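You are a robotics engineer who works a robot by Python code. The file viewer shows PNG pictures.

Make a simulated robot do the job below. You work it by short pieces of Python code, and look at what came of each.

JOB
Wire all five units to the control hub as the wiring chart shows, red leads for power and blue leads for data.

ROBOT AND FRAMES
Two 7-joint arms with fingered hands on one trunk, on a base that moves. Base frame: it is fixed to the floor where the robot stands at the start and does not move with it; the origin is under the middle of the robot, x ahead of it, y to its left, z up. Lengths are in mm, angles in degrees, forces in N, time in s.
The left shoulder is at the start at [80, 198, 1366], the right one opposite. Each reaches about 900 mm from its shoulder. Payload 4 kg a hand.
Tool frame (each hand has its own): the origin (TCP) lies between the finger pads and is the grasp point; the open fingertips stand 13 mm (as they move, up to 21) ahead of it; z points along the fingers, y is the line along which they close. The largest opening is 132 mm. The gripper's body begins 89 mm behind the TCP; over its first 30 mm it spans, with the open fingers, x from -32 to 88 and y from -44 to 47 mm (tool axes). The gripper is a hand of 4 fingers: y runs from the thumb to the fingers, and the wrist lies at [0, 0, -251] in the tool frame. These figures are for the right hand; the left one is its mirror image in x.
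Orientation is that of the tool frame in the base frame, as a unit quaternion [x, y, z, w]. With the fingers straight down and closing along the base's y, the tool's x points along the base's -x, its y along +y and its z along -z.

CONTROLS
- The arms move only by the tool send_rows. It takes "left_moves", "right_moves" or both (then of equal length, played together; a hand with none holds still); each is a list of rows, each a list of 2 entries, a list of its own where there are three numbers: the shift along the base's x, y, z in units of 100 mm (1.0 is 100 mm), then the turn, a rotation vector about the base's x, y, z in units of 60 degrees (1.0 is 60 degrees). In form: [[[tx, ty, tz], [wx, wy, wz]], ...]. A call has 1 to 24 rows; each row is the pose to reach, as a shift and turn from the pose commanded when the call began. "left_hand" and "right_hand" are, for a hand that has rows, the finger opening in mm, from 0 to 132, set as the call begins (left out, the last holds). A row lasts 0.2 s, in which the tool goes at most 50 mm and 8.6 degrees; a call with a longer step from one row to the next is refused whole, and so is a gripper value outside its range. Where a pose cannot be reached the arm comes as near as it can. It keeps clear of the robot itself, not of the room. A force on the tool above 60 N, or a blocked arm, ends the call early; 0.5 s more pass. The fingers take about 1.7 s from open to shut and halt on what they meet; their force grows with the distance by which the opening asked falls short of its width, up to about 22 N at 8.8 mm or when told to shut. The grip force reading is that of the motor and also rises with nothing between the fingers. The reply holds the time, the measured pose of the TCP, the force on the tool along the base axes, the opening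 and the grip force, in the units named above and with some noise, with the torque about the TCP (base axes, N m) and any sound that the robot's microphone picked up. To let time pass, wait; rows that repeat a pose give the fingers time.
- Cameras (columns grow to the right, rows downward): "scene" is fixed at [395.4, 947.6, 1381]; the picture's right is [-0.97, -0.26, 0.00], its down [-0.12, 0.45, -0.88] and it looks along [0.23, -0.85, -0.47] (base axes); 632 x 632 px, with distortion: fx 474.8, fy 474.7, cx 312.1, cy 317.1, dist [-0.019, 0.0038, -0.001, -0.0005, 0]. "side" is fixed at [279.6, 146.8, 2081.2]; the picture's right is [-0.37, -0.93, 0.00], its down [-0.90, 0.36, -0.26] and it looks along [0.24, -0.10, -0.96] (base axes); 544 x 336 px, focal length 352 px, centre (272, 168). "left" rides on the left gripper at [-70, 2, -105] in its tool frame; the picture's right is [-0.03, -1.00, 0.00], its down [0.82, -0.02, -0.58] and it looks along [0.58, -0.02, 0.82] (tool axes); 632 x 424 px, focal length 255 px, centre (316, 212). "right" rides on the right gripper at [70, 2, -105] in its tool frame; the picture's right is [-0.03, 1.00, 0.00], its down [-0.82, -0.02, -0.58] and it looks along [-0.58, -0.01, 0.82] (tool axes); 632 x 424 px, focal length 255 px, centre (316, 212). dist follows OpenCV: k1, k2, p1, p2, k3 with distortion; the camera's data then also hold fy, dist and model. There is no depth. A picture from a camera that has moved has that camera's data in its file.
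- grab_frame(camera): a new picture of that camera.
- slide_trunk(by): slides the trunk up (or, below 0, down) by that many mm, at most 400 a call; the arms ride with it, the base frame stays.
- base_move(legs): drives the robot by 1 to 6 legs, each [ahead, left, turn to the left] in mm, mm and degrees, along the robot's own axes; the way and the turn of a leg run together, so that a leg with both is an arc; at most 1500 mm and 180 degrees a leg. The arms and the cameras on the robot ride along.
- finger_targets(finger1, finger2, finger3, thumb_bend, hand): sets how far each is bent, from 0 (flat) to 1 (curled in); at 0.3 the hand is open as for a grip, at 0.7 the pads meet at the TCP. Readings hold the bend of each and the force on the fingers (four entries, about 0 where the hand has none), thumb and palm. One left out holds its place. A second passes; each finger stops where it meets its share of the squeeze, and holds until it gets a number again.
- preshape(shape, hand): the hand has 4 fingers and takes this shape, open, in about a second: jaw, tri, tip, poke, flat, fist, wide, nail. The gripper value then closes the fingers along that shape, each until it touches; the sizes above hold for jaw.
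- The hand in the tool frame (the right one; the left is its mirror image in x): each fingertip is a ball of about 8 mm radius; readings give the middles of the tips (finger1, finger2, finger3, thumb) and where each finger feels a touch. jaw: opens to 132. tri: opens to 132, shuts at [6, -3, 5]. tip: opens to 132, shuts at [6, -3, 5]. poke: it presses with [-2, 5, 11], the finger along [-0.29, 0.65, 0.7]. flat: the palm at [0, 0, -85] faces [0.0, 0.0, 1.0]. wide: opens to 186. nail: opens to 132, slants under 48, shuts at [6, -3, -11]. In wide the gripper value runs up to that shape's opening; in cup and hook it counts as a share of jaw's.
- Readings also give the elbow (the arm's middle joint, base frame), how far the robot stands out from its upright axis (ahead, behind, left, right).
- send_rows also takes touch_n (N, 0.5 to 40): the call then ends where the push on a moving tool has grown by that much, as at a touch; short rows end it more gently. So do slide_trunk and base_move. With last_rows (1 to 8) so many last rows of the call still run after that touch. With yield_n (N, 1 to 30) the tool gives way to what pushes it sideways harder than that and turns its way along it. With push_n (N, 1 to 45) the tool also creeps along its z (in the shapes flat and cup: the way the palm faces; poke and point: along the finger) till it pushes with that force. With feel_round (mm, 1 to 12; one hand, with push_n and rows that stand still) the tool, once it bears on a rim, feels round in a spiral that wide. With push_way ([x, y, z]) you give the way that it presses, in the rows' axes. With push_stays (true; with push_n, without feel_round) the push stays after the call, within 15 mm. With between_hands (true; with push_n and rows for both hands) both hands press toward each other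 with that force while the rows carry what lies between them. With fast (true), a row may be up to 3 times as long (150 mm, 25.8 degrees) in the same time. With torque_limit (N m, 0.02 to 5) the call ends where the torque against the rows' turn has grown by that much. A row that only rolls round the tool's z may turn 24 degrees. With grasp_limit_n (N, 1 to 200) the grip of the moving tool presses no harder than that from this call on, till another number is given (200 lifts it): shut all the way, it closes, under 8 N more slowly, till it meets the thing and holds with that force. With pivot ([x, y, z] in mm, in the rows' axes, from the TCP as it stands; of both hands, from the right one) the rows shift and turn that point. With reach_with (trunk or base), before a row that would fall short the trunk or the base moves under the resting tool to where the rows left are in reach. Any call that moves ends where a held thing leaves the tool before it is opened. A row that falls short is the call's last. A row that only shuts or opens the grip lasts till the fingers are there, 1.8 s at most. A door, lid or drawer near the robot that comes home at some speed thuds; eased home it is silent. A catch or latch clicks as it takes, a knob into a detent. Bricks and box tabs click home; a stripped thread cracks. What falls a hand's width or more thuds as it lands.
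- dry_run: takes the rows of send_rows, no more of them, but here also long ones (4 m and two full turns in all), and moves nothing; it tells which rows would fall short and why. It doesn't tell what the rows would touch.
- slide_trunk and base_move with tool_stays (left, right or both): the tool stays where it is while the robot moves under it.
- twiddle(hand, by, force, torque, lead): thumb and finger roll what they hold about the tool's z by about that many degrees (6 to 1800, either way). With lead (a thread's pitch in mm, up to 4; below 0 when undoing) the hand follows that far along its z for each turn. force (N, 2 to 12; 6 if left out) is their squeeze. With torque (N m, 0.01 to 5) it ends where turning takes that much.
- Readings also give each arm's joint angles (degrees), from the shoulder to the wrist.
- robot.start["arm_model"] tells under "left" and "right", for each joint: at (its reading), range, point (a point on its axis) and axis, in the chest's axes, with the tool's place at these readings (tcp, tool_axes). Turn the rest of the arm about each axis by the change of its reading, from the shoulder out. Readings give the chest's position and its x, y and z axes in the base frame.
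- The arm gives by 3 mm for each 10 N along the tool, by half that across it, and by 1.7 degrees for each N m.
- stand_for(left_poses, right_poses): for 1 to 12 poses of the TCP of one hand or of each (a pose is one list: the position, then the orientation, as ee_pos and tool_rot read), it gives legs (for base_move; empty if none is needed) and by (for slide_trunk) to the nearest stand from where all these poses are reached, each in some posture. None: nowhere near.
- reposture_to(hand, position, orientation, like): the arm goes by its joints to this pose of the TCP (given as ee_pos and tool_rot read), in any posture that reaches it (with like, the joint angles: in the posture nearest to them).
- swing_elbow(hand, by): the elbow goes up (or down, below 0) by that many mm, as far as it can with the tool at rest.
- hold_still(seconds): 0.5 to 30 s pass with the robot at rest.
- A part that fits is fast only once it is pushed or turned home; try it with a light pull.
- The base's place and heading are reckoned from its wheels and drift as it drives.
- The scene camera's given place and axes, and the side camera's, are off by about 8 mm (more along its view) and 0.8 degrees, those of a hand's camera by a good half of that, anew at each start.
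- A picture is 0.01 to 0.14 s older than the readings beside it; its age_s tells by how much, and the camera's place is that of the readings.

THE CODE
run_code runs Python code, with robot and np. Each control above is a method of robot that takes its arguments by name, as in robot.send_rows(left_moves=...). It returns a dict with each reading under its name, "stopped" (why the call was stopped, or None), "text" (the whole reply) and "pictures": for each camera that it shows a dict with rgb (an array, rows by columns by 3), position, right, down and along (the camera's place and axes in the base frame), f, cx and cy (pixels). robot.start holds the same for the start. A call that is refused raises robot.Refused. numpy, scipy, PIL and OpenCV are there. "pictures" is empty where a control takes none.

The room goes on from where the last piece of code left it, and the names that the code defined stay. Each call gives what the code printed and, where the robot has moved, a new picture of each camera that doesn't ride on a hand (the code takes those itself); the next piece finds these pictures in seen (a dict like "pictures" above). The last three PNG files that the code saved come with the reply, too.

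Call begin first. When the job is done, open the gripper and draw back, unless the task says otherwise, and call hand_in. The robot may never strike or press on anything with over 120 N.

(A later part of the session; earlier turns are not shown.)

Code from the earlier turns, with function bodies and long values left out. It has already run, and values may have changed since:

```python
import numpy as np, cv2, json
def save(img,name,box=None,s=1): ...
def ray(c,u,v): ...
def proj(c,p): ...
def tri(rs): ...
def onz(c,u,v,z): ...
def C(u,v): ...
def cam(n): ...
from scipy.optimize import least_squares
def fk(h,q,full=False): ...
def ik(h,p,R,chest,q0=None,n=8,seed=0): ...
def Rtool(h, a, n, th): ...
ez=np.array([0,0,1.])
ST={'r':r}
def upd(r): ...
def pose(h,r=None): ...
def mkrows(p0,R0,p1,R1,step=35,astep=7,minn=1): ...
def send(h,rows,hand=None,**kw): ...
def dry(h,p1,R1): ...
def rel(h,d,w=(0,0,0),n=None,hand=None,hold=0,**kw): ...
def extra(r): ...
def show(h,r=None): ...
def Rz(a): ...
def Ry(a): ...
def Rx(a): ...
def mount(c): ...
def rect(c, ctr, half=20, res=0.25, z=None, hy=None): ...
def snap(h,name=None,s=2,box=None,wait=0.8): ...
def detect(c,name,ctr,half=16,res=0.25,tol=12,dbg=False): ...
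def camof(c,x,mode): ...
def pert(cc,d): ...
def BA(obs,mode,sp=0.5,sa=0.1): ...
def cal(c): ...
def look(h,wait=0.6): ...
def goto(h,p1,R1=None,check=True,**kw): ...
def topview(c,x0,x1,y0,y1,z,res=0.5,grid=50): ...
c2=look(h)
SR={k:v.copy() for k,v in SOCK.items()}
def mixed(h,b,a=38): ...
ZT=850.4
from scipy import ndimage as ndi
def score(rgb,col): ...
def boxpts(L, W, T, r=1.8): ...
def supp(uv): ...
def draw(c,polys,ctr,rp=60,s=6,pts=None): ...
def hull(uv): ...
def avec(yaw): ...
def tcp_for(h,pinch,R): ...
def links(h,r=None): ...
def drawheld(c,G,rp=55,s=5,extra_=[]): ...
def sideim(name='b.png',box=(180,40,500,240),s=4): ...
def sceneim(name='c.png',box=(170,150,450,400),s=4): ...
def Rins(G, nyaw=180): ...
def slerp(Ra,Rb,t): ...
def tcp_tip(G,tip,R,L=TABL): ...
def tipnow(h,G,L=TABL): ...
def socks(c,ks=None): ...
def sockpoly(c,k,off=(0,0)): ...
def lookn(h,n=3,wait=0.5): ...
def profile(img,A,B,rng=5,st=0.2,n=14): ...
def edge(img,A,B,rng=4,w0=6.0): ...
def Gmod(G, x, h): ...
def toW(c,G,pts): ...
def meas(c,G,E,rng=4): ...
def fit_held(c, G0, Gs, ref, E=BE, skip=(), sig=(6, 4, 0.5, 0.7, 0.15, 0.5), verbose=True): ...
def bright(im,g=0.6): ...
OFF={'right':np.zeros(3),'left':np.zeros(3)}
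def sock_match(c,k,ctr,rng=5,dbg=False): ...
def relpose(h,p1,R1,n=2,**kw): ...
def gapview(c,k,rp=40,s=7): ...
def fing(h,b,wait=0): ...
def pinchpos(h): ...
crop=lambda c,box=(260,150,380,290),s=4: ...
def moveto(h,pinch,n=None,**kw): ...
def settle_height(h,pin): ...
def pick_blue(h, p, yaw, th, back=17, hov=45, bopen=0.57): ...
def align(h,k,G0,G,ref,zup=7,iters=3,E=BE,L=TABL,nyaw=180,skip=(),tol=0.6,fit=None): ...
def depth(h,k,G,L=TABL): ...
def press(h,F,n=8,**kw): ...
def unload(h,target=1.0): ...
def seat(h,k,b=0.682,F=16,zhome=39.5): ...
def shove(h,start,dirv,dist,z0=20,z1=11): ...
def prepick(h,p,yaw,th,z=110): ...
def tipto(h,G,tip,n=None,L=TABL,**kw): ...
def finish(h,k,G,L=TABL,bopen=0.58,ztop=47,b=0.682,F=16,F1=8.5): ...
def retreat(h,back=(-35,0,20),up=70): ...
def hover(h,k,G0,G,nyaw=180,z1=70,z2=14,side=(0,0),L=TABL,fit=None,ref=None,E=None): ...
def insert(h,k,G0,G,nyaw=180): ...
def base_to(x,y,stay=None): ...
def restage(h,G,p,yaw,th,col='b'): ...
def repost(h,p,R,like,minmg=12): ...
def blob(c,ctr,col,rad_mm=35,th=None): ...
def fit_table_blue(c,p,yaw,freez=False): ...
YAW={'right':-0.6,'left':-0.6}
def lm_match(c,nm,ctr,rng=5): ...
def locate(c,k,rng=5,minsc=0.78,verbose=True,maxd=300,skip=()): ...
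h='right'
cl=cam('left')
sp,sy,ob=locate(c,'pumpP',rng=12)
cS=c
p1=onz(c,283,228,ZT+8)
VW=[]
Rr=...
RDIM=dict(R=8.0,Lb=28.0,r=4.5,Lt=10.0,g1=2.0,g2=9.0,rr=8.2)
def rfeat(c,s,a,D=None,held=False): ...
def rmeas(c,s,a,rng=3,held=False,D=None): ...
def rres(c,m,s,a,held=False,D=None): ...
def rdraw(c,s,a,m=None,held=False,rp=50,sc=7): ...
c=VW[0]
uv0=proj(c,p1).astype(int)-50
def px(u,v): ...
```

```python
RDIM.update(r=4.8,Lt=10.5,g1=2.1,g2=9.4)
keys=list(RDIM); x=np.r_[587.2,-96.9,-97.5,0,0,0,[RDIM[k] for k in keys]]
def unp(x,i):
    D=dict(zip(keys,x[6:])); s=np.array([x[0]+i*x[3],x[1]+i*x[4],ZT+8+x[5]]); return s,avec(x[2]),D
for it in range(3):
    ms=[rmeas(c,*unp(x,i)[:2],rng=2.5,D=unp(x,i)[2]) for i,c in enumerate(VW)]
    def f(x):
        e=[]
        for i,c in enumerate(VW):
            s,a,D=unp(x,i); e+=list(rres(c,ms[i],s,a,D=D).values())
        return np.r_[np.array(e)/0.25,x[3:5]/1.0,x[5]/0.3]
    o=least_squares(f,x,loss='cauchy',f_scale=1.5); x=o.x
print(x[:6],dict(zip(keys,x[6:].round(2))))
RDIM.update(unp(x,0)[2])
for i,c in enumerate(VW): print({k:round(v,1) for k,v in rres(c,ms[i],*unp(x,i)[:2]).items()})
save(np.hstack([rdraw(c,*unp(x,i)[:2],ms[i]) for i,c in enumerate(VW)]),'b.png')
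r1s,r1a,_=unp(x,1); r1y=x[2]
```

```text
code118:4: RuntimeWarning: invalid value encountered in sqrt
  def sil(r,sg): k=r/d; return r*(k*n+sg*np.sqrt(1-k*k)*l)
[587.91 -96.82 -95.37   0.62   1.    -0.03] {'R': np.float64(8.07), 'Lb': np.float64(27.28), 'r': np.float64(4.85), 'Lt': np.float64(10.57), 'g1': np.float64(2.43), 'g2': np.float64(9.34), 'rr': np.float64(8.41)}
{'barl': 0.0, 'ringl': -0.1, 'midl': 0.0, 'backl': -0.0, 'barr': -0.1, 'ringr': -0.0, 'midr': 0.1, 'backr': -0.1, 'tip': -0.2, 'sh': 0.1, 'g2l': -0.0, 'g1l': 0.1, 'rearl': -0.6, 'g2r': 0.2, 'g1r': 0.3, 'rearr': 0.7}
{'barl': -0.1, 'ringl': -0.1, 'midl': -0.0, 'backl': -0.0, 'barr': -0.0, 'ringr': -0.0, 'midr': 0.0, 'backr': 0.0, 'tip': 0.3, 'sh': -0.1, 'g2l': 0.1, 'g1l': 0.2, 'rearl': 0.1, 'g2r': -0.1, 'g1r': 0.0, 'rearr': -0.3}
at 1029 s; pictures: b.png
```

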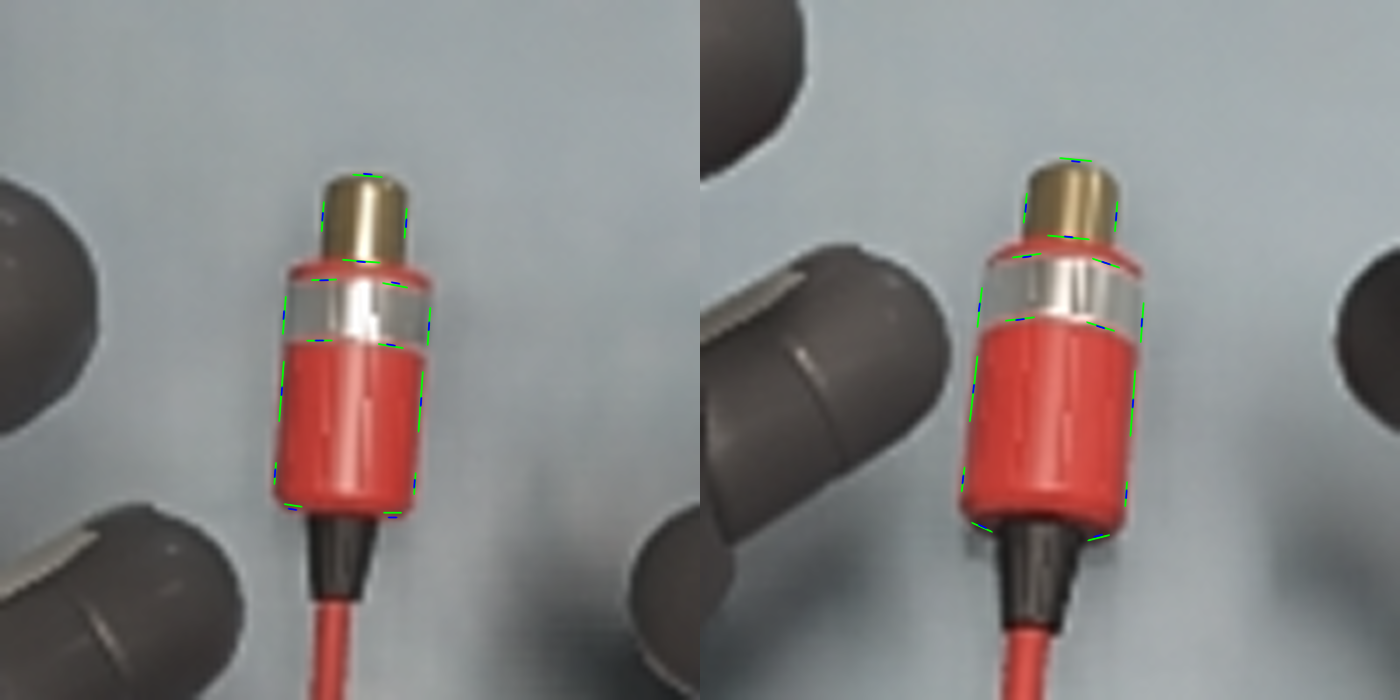

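```python
RDIM=dict(R=8.07,Lb=27.3,r=4.85,Lt=10.5,g1=2.4,g2=9.35,rr=8.4); RL=10.5
def samp(img,uv): return np.stack([ndi.map_coordinates(img[...,i].astype(np.float32),[uv[:,1],uv[:,0]],order=1,mode='nearest') for i in range(3)],-1)
def fit_table_red(c,p,yaw,dy=45,held=False,freez=False,chk=True):
    # p: guess of the middle of the red part ; returns shoulder, yaw
    b=blob(c,[p[0],p[1],ZT+8],'r',rad_mm=25); M_=cv2.moments(b.astype(np.float32)); m=onz(c,M_['m10']/M_['m00'],M_['m01']/M_['m00'],ZT+8)
    best=None
    for yw in np.arange(yaw-dy,yaw+dy+.1,2):
        a=avec(yw); l=np.cross(ez,a)
        bt=samp(c['rgb'],proj(c,[m-a*t+l*u for t in(14,16,18) for u in(-1.5,0,1.5)])); br=samp(c['rgb'],proj(c,[m+a*t+l*u for t in(23,25,27) for u in(-3,-1.5,1.5,3)]))
        sc=-bt.mean()+2*(br[:,0]/2+br[:,1]/2-br[:,2]).mean()
        if best is None or sc>best[0]: best=(sc,yw)
    x=np.r_[(m+avec(best[1])*18.3)[:2],best[1],0]
    for it in range(4):
        ms=rmeas(c,np.r_[x[:2],ZT+8+x[3]],avec(x[2]),rng=3.5 if it<2 else 2,held=held)
        f=lambda x: np.r_[np.array(list(rres(c,ms,np.r_[x[:2],ZT+8+x[3]],avec(x[2]),held).values()))/0.25,x[3]/(3 if freez else 0.05)]
        o=least_squares(f,x,loss='soft_l1' if it<2 else 'cauchy',f_scale=1.5); x=o.x
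    s=np.r_[x[:2],ZT+8+x[3]]; e=np.abs(o.fun[:-1])*0.25; im=rdraw(c,s,avec(x[2]),ms,held,55,5)
    print('red',s,'yaw',round(x[2],1),'med',np.median(e).round(2),'bad',int((e>0.7).sum()))
    if chk and (np.median(e)>0.35 or (e>0.7).sum()>5): save(im,'a.png'); raise RuntimeError('bad fit')
    return s,x[2],im
ims=[]
for c,p in((VW[0],(590,-78)),(VW[1],(590,-78)),(cS,(568,12)),(cS,(524,-22))):
    ims.append(fit_table_red(c,p,-90,chk=False)[2])
save(np.vstack([np.hstack(ims[:2]),np.hstack(ims[2:])]),'b.png')
```

```text
red [587.91 -96.83 858.4 ] yaw -95.4 med 0.09 bad 0
red [588.54 -95.81 858.4 ] yaw -95.4 med 0.05 bad 0
red [567.72  -4.17 858.4 ] yaw -93.2 med 0.09 bad 4
red [524.35 -38.87 858.4 ] yaw -89.6 med 0.25 bad 5
at 1029 s; pictures: b.png
```

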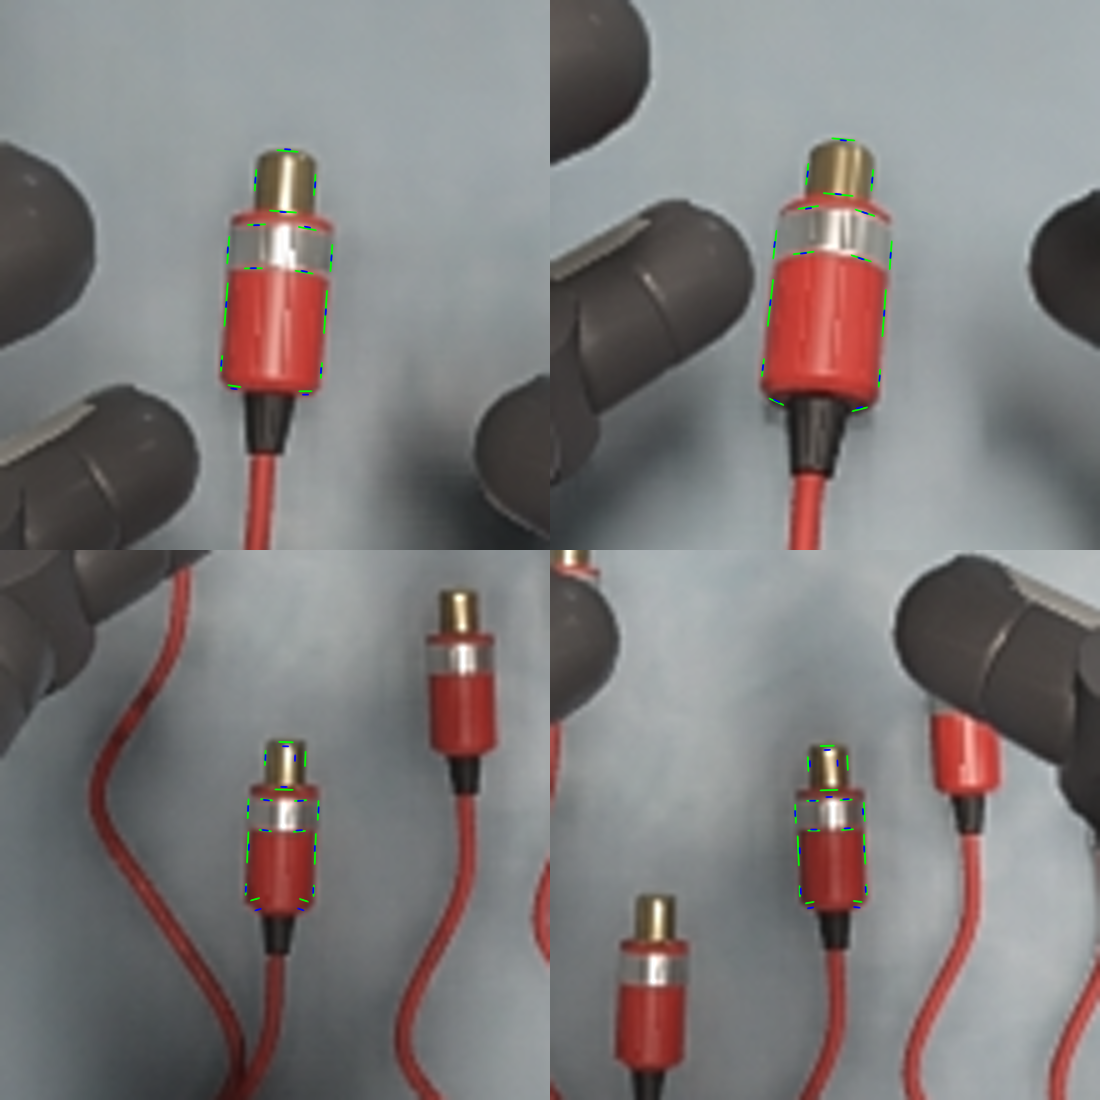

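```python
def pick_red(h,s,yaw,th,back=17,hov=40,bopen=0.62,hy=None,zp=9.0,dy=25):
    # s: guess of the shoulder ; hy: hand yaw if not along the plug
    fing(h,bopen)
    for i,hv in enumerate((hov,13)):
        a=avec(yaw); R=Rtool(h,a if hy is None else avec(hy),ez,th); pin=np.r_[s[:2],ZT+zp]-back*a
        goto(h,tcp_for(h,pin+[0,0,hv],R),R,step=25 if i==0 else 15); c=lookn(h,2); s,yaw,im0=fit_table_red(c,s-18*a,yaw,dy=dy,held=True)
    a=avec(yaw); pin=s-back*a; pin[2]=ZT+zp; settle_height(h,pin)
    c=lookn(h,2); s,yaw,im0=fit_table_red(c,s-18*a,yaw,dy=6,held=True)
    for b in (0.655,0.85): r=fing(h,b)
    c=lookn(h,2); r=ST['r']; print('grip',r[h+'_finger forces'][1:3],r[h+'_fingertips'][1:3],r[h+'_mean force'])
    s,yaw,im=fit_table_red(c,s-18*a,yaw,dy=12,held=True,chk=False); p_,R=pose(h); G=(R.T@(s-p_),R.T@Rz(yaw))
    tp=np.array(r[h+'_fingertips'][1:3]); print('pinch in plug frame',G[1].T@(tp.mean(0)-G[0]))
    return G,c,np.hstack([im0,im])
G0,c0,im=pick_red(h,np.array([588.5,-95.8,858.4]),-95.4,45,back=15,hy=-72)
save(bright(im),'b.png'); save(bright(c0['rgb']),'a.png',s=2); show(h)
```

```text
red [587.41 -96.53 858.4 ] yaw -95.4 med 0.15 bad 2
red [588.13 -96.83 858.4 ] yaw -95.3 med 0.13 bad 2
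STOPPED stopped in row 2 (right hand): the force on the tool changed by as much as was asked; the commanded pose now lies on the row's line, as far along as the tool got
pinch height 10.6 ff [0.1, 0.0] off xy [0.28 0.41]
red [587.88 -96.09 858.4 ] yaw -95.5 med 0.19 bad 3
grip [6.4, 6.5] [[-18.5, 14.7, 3.6], [-18.2, -13.1, 3.1]] [0.35, -0.12, 0.24]
red [590.99 -96.37 858.4 ] yaw -82.3 med 0.14 bad 2
pinch in plug frame [-16.06  -0.24   3.45]
right [592.7, -90.3, 877.2] F [-0.2, 0.7, -0.4] open 39.0 ff [0.0, 6.4, 6.5, 0.1, 0.0, 0.0] q [-10.0, -24.5, 51.2, 61.8, 104.4, 100.0, -35.5] elb [238.1, 25.8, 1100.2] []
at 1041 s; pictures: scene, side, b.png, a.png
```

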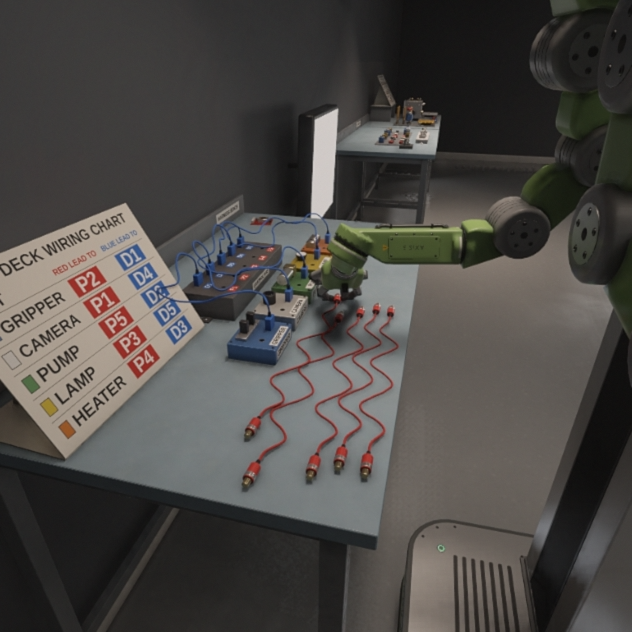

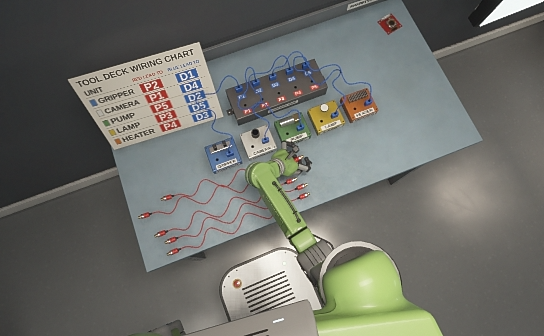

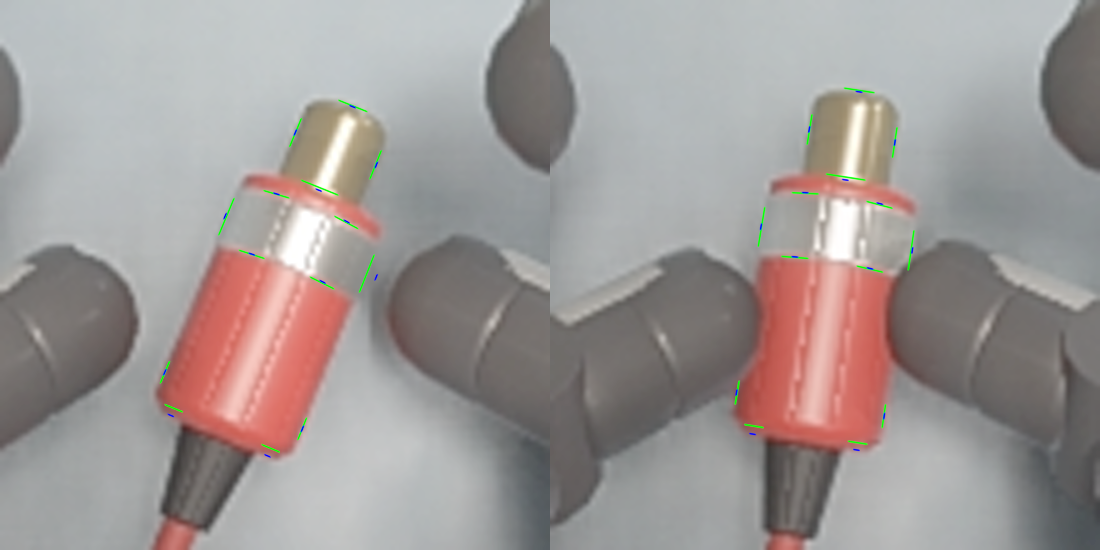

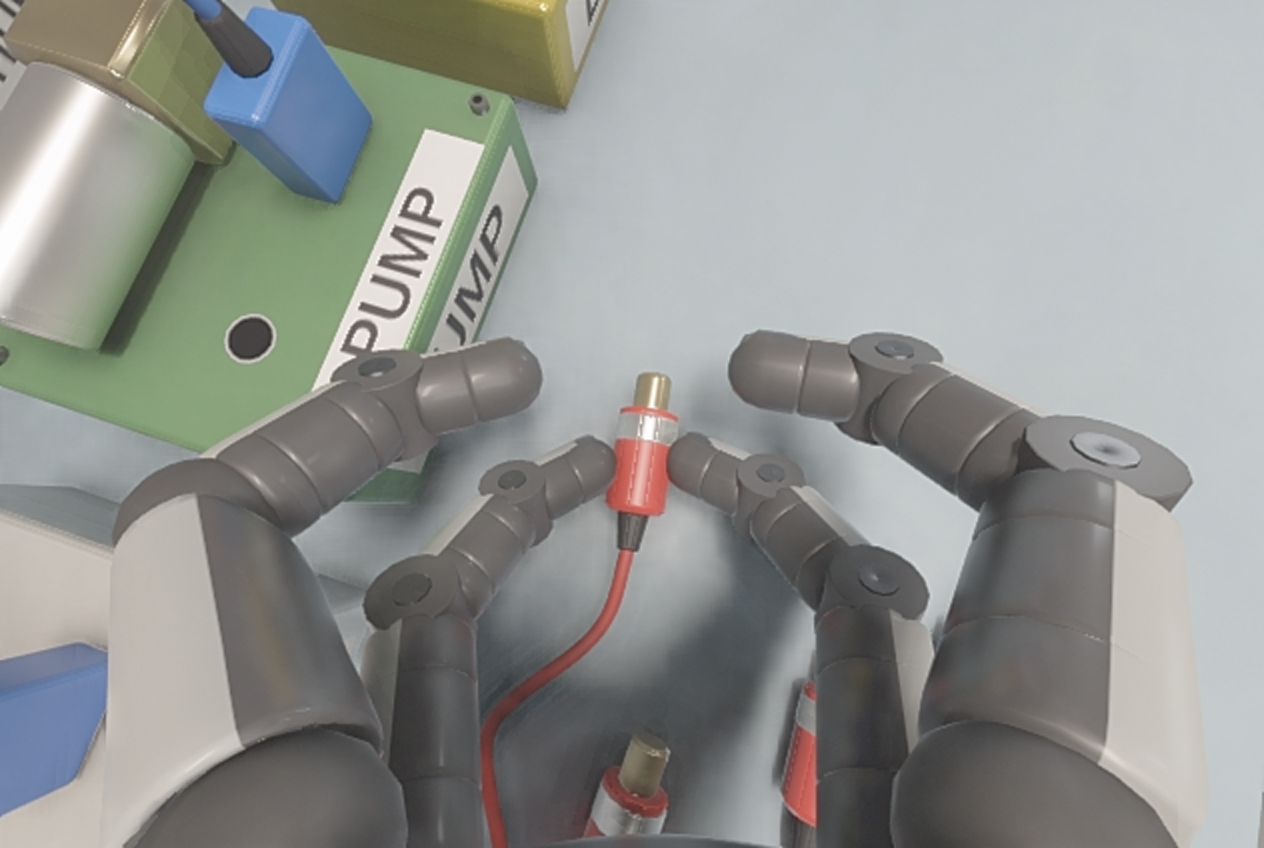

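```python
def fit_red(c,G0,Gs,ref=None,E=None,skip=(),sig=(7,7,0.8,0.7,1.2),verbose=True):
    h=c['h']; x=np.zeros(5); Gc=Gs
    W=lambda G:(c['tp']+c['tR']@G[0],c['tR']@G[1][:,0])
    for it in range(4):
        m=rmeas(c,*W(Gc),rng=4 if it<2 else 2,held=True)
        def f(x):
            e=rres(c,m,*W(Gmod(G0,np.r_[x,0],h)),True)
            return np.r_[[(e[k]-RREF.get(k,0))/0.25*min(1,m[k][2]/0.12) for k in e if k not in skip],x/np.array(sig)]
        o=least_squares(f,x,loss='soft_l1' if it<2 else 'cauchy',f_scale=1.5); x=o.x; Gc=Gmod(G0,np.r_[x,0],h)
    c['m']=m
    if verbose: print('held: pitch,yaw,ax,lat,nrm',x.round(2),'res',(o.fun[:-5]*0.25).round(1))
    return Gc
RREF={}
def drawred(c,G,rp=55,sc=5): return bright(rdraw(c,c['tp']+c['tR']@G[0],c['tR']@G[1][:,0],c.get('m'),True,rp,sc))
G=fit_red(c0,G0,G0); print(list(c0['m']))
moveto(h,pinchpos(h)+[0,0,10]); ims=[]
for i in range(3):
    c=lookn(h,2,wait=1.5); G=fit_red(c,G0,G); ims.append(drawred(c,G)); print(ST['r'][h+'_fingertips'][1:3],ST['r'][h+'_finger forces'][1:3])
save(np.hstack(ims),'b.png')
```

```text
held: pitch,yaw,ax,lat,nrm [-3.19  0.07 -0.5  -0.02  1.79] res [ 0.   0.9  0.1  0.   0.1 -0.2 -0.1  0.7 -0.  -0.  -0.2  0.   0.1  0. ]
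['barl', 'ringl', 'backl', 'barr', 'ringr', 'backr', 'tip', 'sh', 'g2l', 'g1l', 'rearl', 'g2r', 'g1r', 'rearr']
held: pitch,yaw,ax,lat,nrm [-3.15  0.24 -0.52 -0.01  1.81] res [-0.1 -1.7  0.1  0.1  0.1 -0.2 -0.2  0.6  0.1 -0.  -0.3  0.1  0.2 -0. ]
[[-18.5, 14.7, 3.6], [-18.2, -13.1, 3.1]] [6.3, 6.7]
held: pitch,yaw,ax,lat,nrm [-3.06  0.24 -0.53 -0.01  1.84] res [-0.1 -1.7  0.1  0.1  0.1 -0.2 -0.1  0.6  0.1 -0.  -0.3  0.1  0.2 -0. ]
[[-18.5, 14.7, 3.6], [-18.2, -13.1, 3.1]] [6.3, 6.5]
held: pitch,yaw,ax,lat,nrm [-3.1   0.26 -0.52 -0.02  1.79] res [-0.1 -1.6  0.1  0.1  0.1 -0.2 -0.2  0.6  0.1 -0.  -0.2  0.1  0.2 -0. ]
[[-18.5, 14.7, 3.6], [-18.2, -13.1, 3.1]] [6.3, 6.6]
at 1046 s; pictures: scene, side, b.png
```

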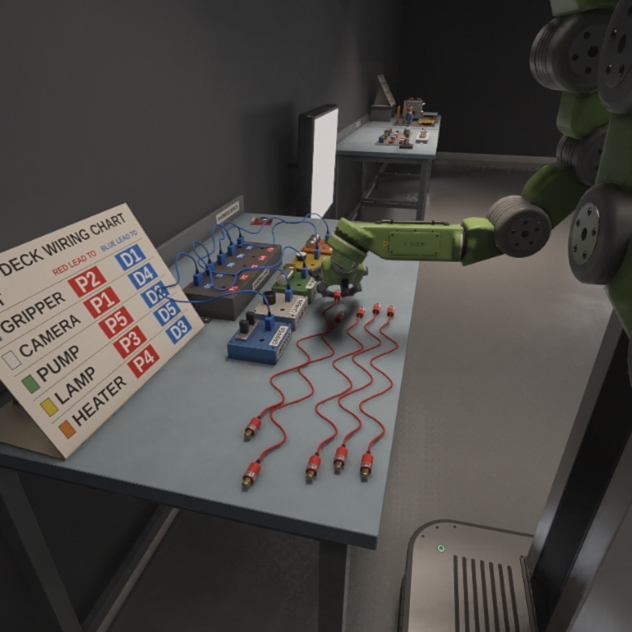

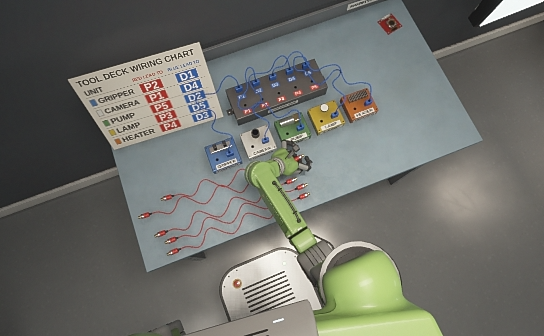

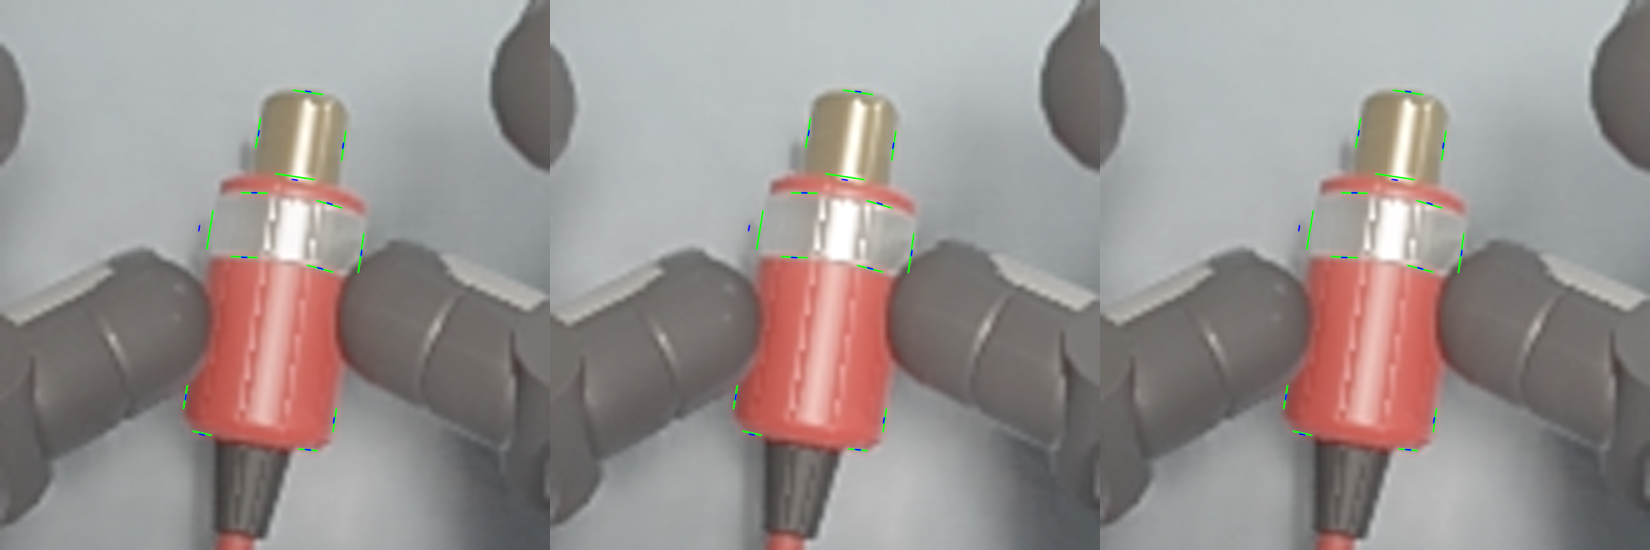

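```python
s,yw,im=fit_table_red(c0,(589,-78),-82,dy=6,held=True,freez=True,chk=False)
m=rmeas(c0,s,avec(yw),2,True); print({k:round(v,1) for k,v in rres(c0,m,s,avec(yw),True).items()})
views=[(VW[0],[587.9,-96.8,-95.4,0]),(VW[1],[588.5,-95.8,-95.4,0]),(c0,[s[0],s[1],yw,s[2]-ZT-8])]
keys=list(RDIM); x=np.r_[np.concatenate([v[1] for v in views]),[RDIM[k] for k in keys]]
def unp(x,i): y=x[4*i:4*i+4]; return np.r_[y[:2],ZT+8+y[3]],avec(y[2]),dict(zip(keys,x[12:]))
for it in range(2):
    ms=[rmeas(v[0],*unp(x,i)[:2],rng=1.6,held=i==2,D=unp(x,i)[2]) for i,v in enumerate(views)]
    def f(x): return np.r_[np.concatenate([list(rres(v[0],ms[i],*unp(x,i)[:2],held=i==2,D=unp(x,i)[2]).values()) for i,v in enumerate(views)])/0.25,x[3:12:4]/1.2]
    o=least_squares(f,x,loss='cauchy',f_scale=1.5); x=o.x
print(x[:12].reshape(3,4),dict(zip(keys,x[12:].round(2).tolist())))
for i,v in enumerate(views): print({k:round(u,1) for k,u in rres(v[0],ms[i],*unp(x,i)[:2],held=i==2,D=unp(x,i)[2]).items()})
save(bright(rdraw(c0,*unp(x,2)[:2],ms[2],True,42,11)),'b.png')
```

```text
red [590.94 -96.13 859.78] yaw -82.3 med 0.14 bad 2
{'barl': 0.0, 'ringl': 0.0, 'backl': 0.0, 'barr': 0.1, 'ringr': 0.1, 'backr': -0.1, 'tip': 0.5, 'sh': 0.7, 'g2l': -0.2, 'g1l': -0.1, 'rearl': -1.2, 'g2r': 0.2, 'g1r': 0.2, 'rearr': 1.0}
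[[587.9  -96.69 -95.41   0.18]
 [588.61 -96.02 -95.35  -0.93]
 [590.93 -96.   -82.29   0.76]] {'R': 8.09, 'Lb': 27.69, 'r': 4.86, 'Lt': 10.6, 'g1': 2.15, 'g2': 9.11, 'rr': 8.44}
{'barl': 0.0, 'ringl': -0.0, 'midl': 0.1, 'backl': 0.0, 'barr': -0.0, 'ringr': -0.0, 'midr': 0.0, 'backr': -0.1, 'tip': -0.3, 'sh': -0.0, 'g2l': 0.2, 'g1l': 0.3, 'rearl': 0.1, 'g2r': -0.0, 'g1r': 0.1, 'rearr': 0.0}
{'barl': -0.0, 'ringl': -0.1, 'midl': -0.1, 'backl': -0.1, 'barr': -0.0, 'ringr': -0.0, 'midr': 0.1, 'backr': 0.1, 'tip': -0.0, 'sh': -0.4, 'g2l': 0.1, 'g1l': 0.2, 'rearl': 0.8, 'g2r': -0.2, 'g1r': -0.1, 'rearr': -1.0}
{'barl': 0.0, 'ringl': 0.0, 'backl': -0.0, 'barr': 0.0, 'ringr': 0.1, 'backr': -0.1, 'tip': 0.2, 'sh': 0.2, 'g2l': -0.2, 'g1l': -0.1, 'rearl': -0.2, 'g2r': 0.2, 'g1r': 0.2, 'rearr': 0.1}
at 1046 s; pictures: b.png
```

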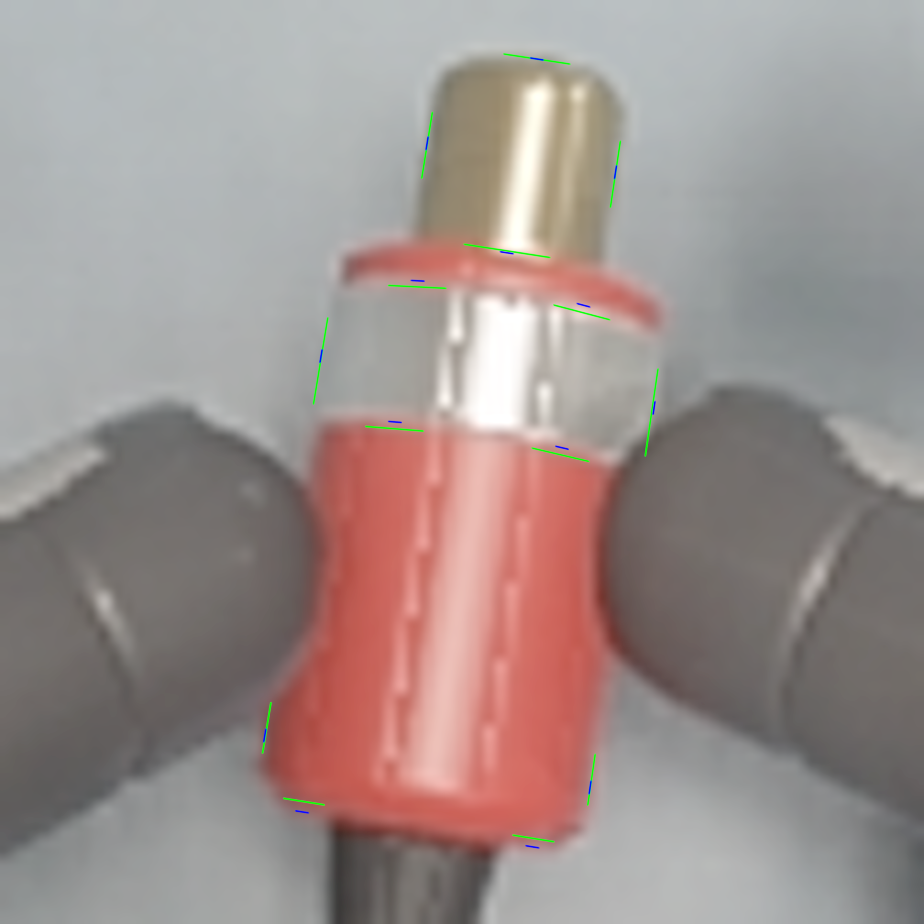

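```python
RDIM.update(Lb=27.6,g1=2.2,g2=9.15,Lt=10.6); RL=10.6
moveto(h,pinchpos(h)+[0,0,50])
Rr=Rtool(h,avec(-80),ez,50)
goto(h,tcp_for(h,[590,-130,ZT+130],Rr),Rr,step=12)
goto(h,tcp_for(h,[590,-270,ZT+130],Rr),Rr,step=12)
c=lookn(h,2); G=fit_red(c,G0,G); show(h)
sideim(box=(120,40,440,280),s=4); sceneim(box=(140,200,420,500),s=3)
```

```text
STOPPED stopped in row 10 (right hand): the held thing left the tool; the commanded pose is now the measured one
held: pitch,yaw,ax,lat,nrm [0.01 0.61 0.11 0.08 0.01] res [ 0.1  0.  -0.   0.   0.2 -0.3 -0.1  0.   0.1 -0.  -0.1  0.3 -0.   0. ]
right [590.3, -227.5, 997.5] F [0.2, 0.3, -0.1] open 39.0 ff [0.0, 0.1, 0.0, 0.0, 0.0, 0.0] q [9.1, -26.1, 62.4, 67.5, 101.8, 101.9, -54.4] elb [255.3, 10.4, 1121.5] []
at 1053 s; pictures: scene, side, b.png, c.png
```

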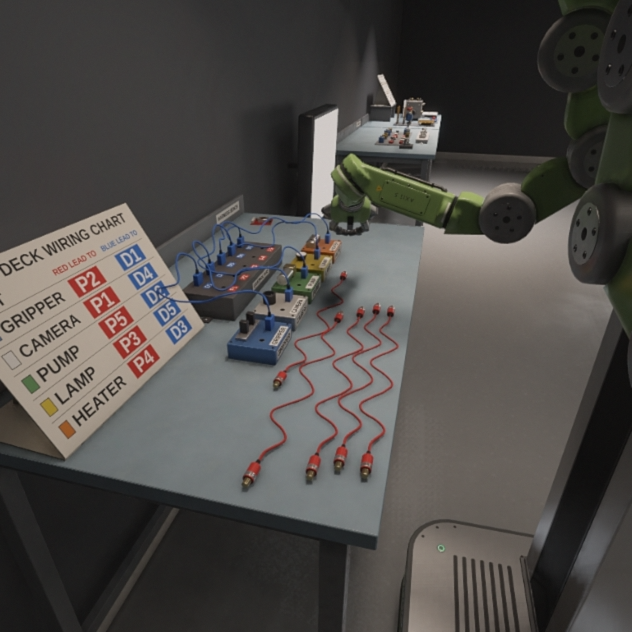

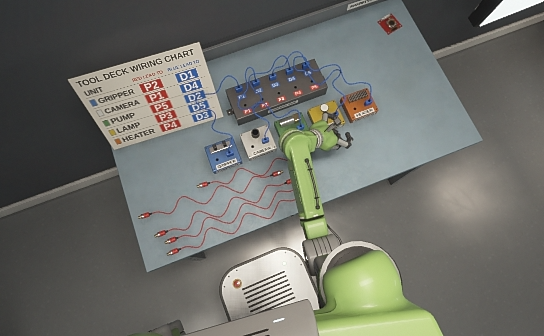

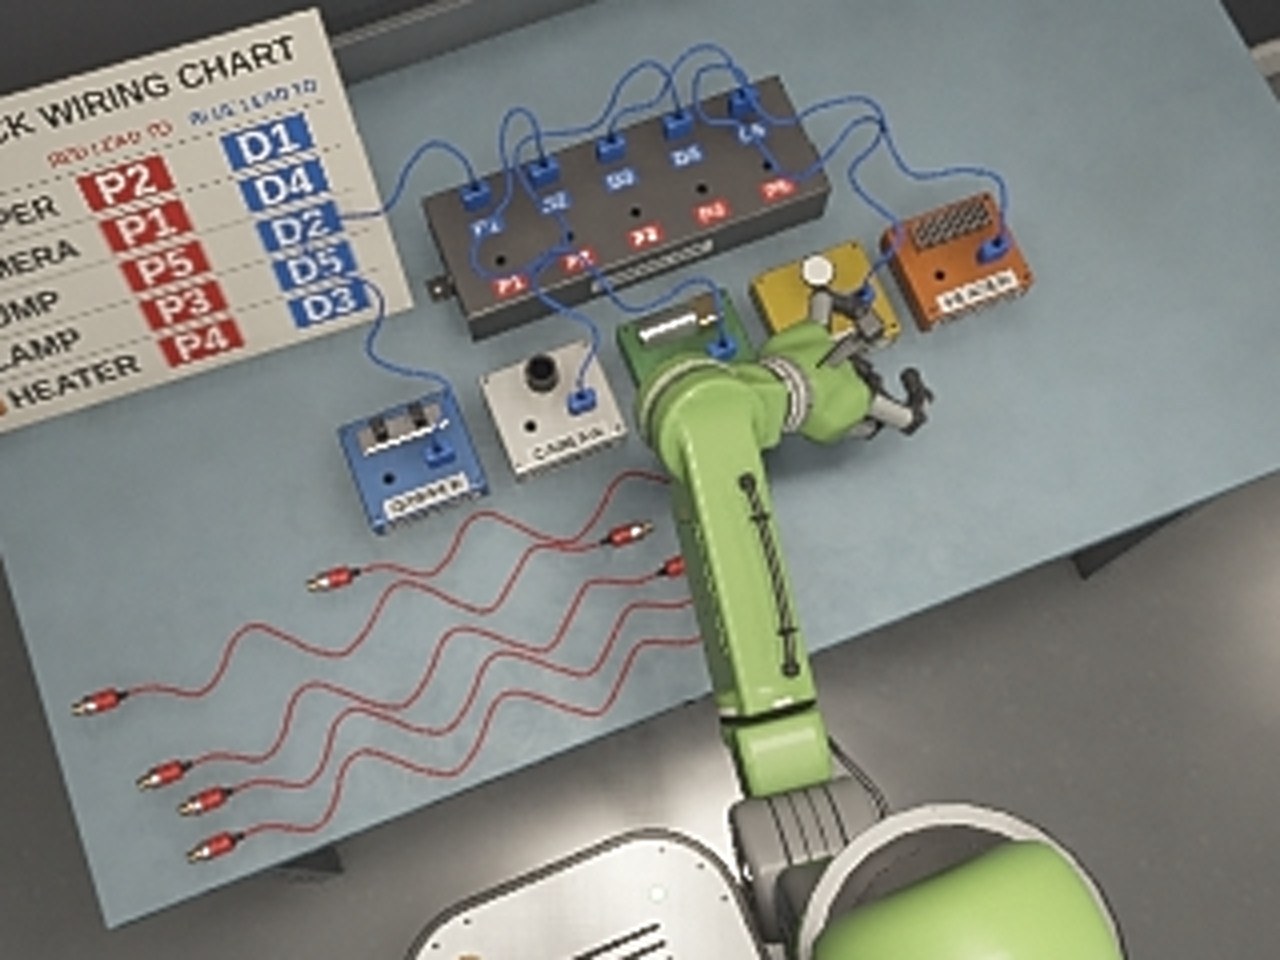

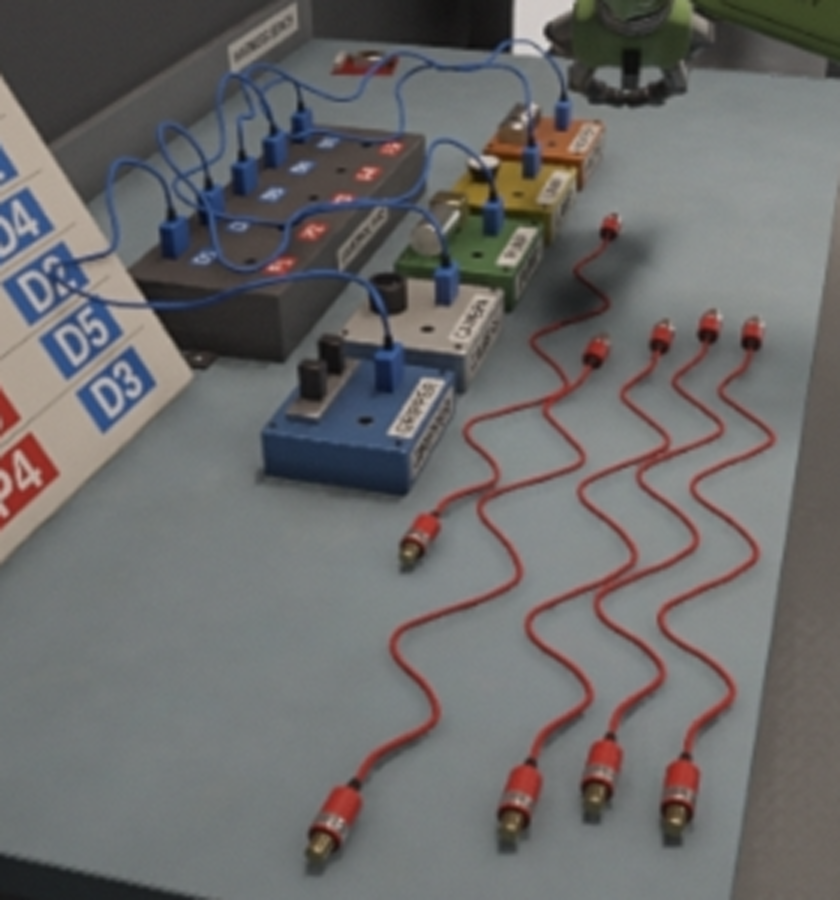

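```python
print(extra(ST['r']))
fing(h,0.61)
Rr=Rtool(h,avec(-90),ez,55)
goto(h,tcp_for(h,[575,-205,ZT+100],Rr),Rr,step=20)
c=lookn(h,2); save(bright(c['rgb']),'a.png',s=2)
```

```text
[]
at 1055 s; pictures: scene, side, a.png
```

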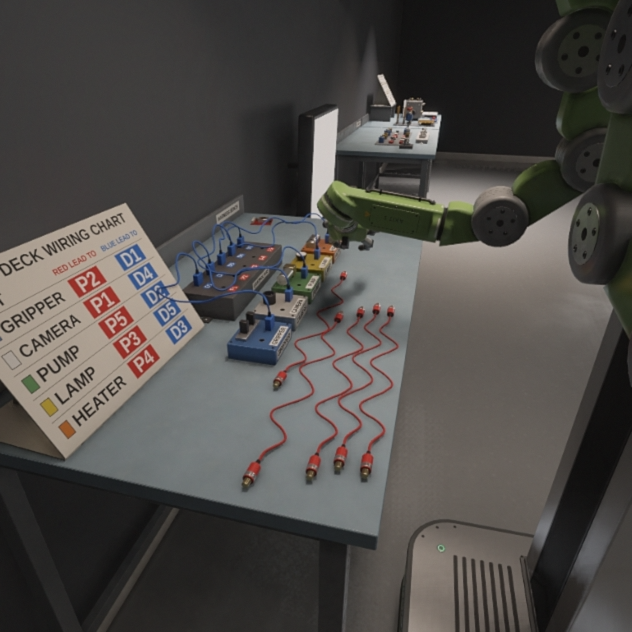

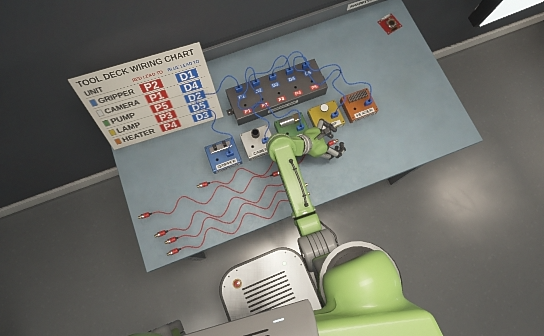

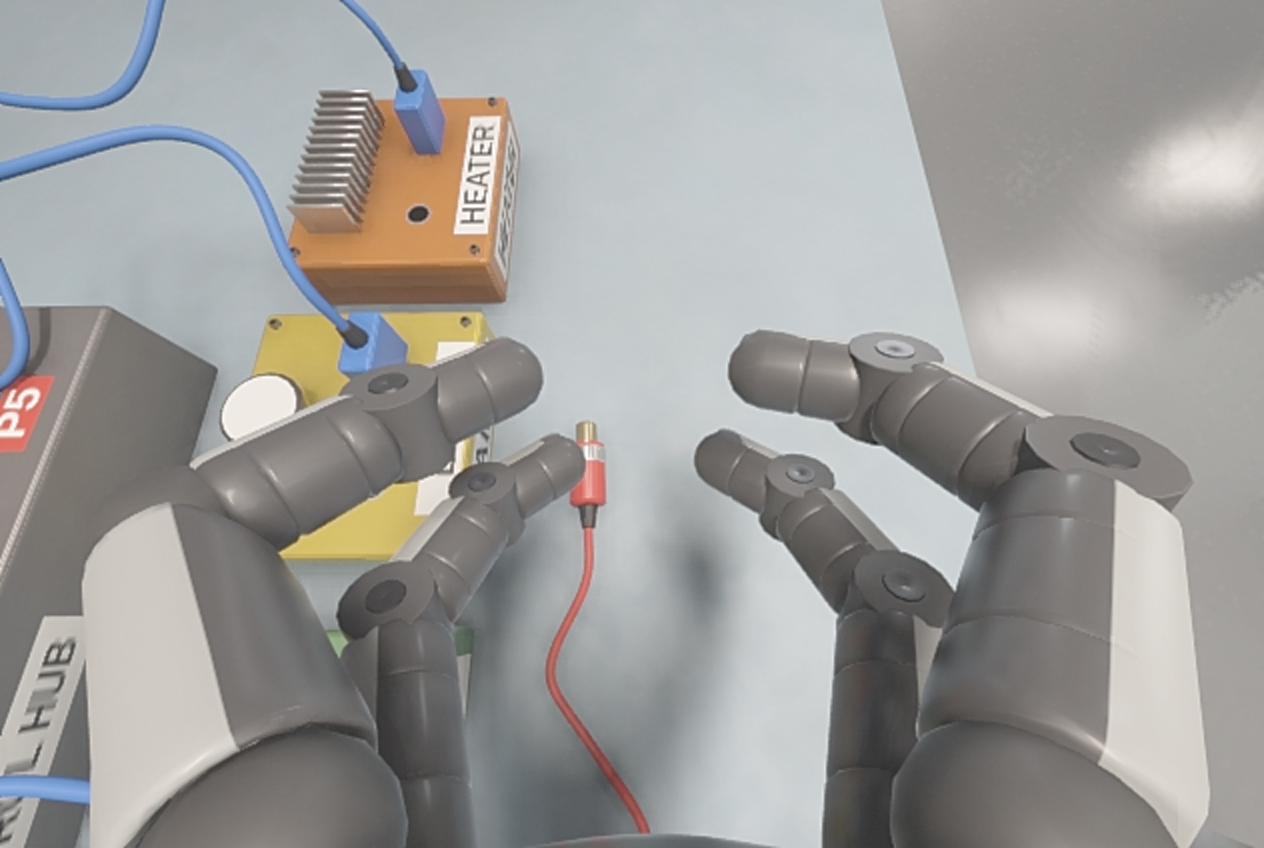

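```python
p=onz(c,294,240,ZT+8); print(p)
s,yw,im=fit_table_red(c,p,-88,dy=10,held=True,chk=False)
def setref(c,G):
    s=c['tp']+c['tR']@G[0]; a=c['tR']@G[1][:,0]; m=rmeas(c,s,a,2,True); e=rres(c,m,s,a,True); RREF.clear()
    RREF.update({k:v for k,v in e.items() if k[:4] in('rear','tip','sh','g2l','g2r','g1l','g1r') and abs(v)<1.3}); print('ref',{k:round(v,1) for k,v in RREF.items()})
G0,c0,im=pick_red(h,s,yw,60,back=15,hy=-66,zp=8.6,dy=10)
setref(c0,G0); G=fit_red(c0,G0,G0)
save(bright(im),'b.png'); show(h)
```

```text
[ 596.62 -222.5   858.4 ]
red [ 597.71 -239.37  858.4 ] yaw -88.3 med 0.18 bad 2
red [ 598.2  -238.76  858.4 ] yaw -88.1 med 0.14 bad 0
red [ 599.23 -239.04  858.4 ] yaw -88.1 med 0.1 bad 2
STOPPED stopped in row 1 (right hand): the held thing left the tool; the commanded pose is now the measured one
pinch height 8.6 ff [0.1, 0.3] off xy [0.63 0.88]
red [ 599.42 -238.33  858.4 ] yaw -88.3 med 0.2 bad 2
grip [6.4, 6.5] [[-17.6, 10.4, 3.6], [-18.6, -18.0, 4.3]] [0.43, 0.29, 0.0]
red [ 604.77 -234.89  858.4 ] yaw -80.8 med 0.23 bad 3
pinch in plug frame [-14.27  -0.03   1.05]
ref {'tip': 0.5, 'sh': -0.0, 'g2l': 0.5, 'g1l': 0.4, 'rearl': 0.7, 'g2r': 0.1, 'g1r': 0.1, 'rearr': -0.2}
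held: pitch,yaw,ax,lat,nrm [ 0.01 -0.13 -0.05  0.02  0.11] res [ 0.  -0.2 -0.1 -0.2 -2.2  0.9  0.   0.   0.   0.   0.1  0.   0.  -0. ]
right [601.3, -227.5, 877.1] F [0.3, -0.2, 0.5] open 38.8 ff [0.0, 6.4, 6.5, 0.1, 0.1, 0.1] q [9.0, -23.9, 42.5, 62.8, 102.1, 67.0, -28.0] elb [219.8, 18.8, 1086.3] []
at 1067 s; pictures: scene, side, b.png
```

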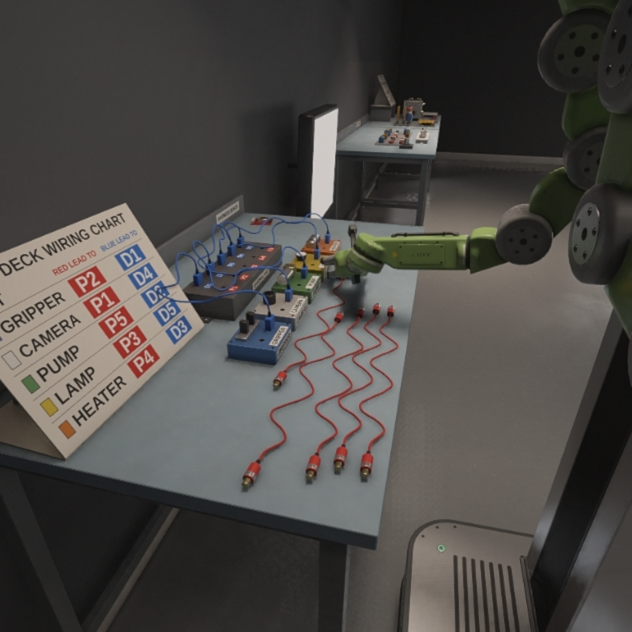

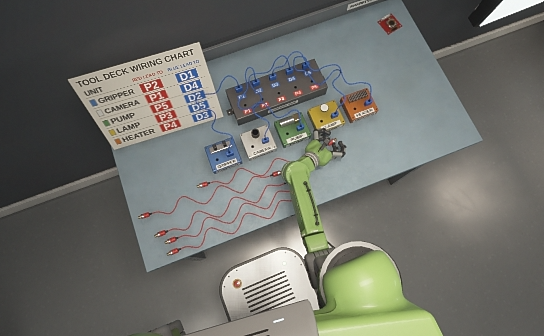

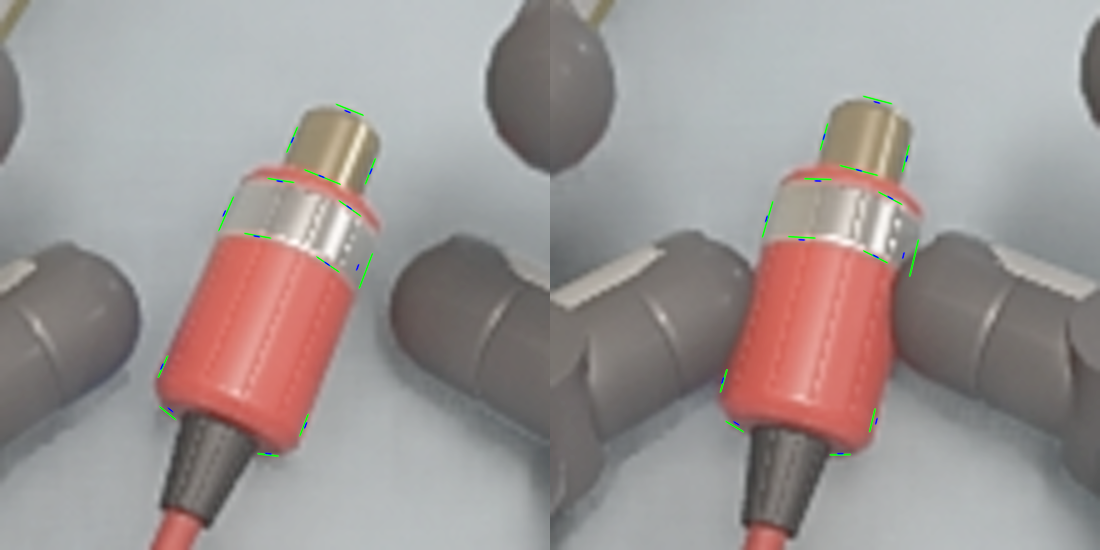

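```python
def chk(tag=''):
    global G,c
    c=lookn(h,2); G=fit_red(c,G0,G); r=ST['r']; print('   ',tag,pinchpos(h).round(0),r[h+'_fingertips'][1:3],r[h+'_finger forces'][1:3],r[h+'_mean force']); return drawred(c,G,50,4)
ims=[]
moveto(h,pinchpos(h)+[0,0,12]); ims.append(chk())
for d in ([-20,-25,0],[-15,-40,0],[0,-45,0]):
    r=rel(h,d,n=4); ims.append(chk())
    if ST['r'][h+'_finger forces'][1]<3: break
save(np.hstack(ims),'b.png')
```

```text
held: pitch,yaw,ax,lat,nrm [ 0.77 -0.51  0.07  0.17 -0.17] res [ 0.  -0.  -0.1 -0.  -2.1  1.4  0.   0.   0.1  0.1  0.1  0.   0.1  0. ]
     [ 599. -223.  871.] [[-17.6, 10.4, 3.6], [-18.6, -18.0, 4.3]] [6.4, 6.4] [-0.23, 0.03, -0.25]
held: pitch,yaw,ax,lat,nrm [-0.1   0.01  0.06  0.14 -0.21] res [-0.  -0.1 -0.1 -0.1 -2.1  1.3  0.  -0.   0.   0.1 -0.  -0.1  0.1 -0.1]
     [ 579. -249.  871.] [[-17.6, 10.4, 3.6], [-18.6, -18.0, 4.3]] [6.4, 6.4] [0.15, -0.1, -0.1]
held: pitch,yaw,ax,lat,nrm [-0.18  0.59 -0.05  0.09  0.08] res [-0.1 -0.1 -0.1  0.  -2.2  1.1 -0.  -0.  -0.   0.1  0.1 -0.  -0.   0. ]
     [ 564. -289.  872.] [[-17.6, 10.4, 3.6], [-18.6, -18.0, 4.3]] [6.4, 6.4] [0.01, 0.44, 0.06]
held: pitch,yaw,ax,lat,nrm [-0.11  1.36 -0.14  0.02  0.33] res [ 0.  -0.1 -0.  -0.1 -2.1  0.8 -0.  -0.  -0.1  0.  -0.  -0.1 -0.1 -0. ]
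     [ 564. -335.  871.] [[-17.6, 10.4, 3.6], [-18.6, -18.0, 4.3]] [6.4, 6.4] [0.03, 0.6, 0.07]
at 1073 s; pictures: scene, side, b.png
```

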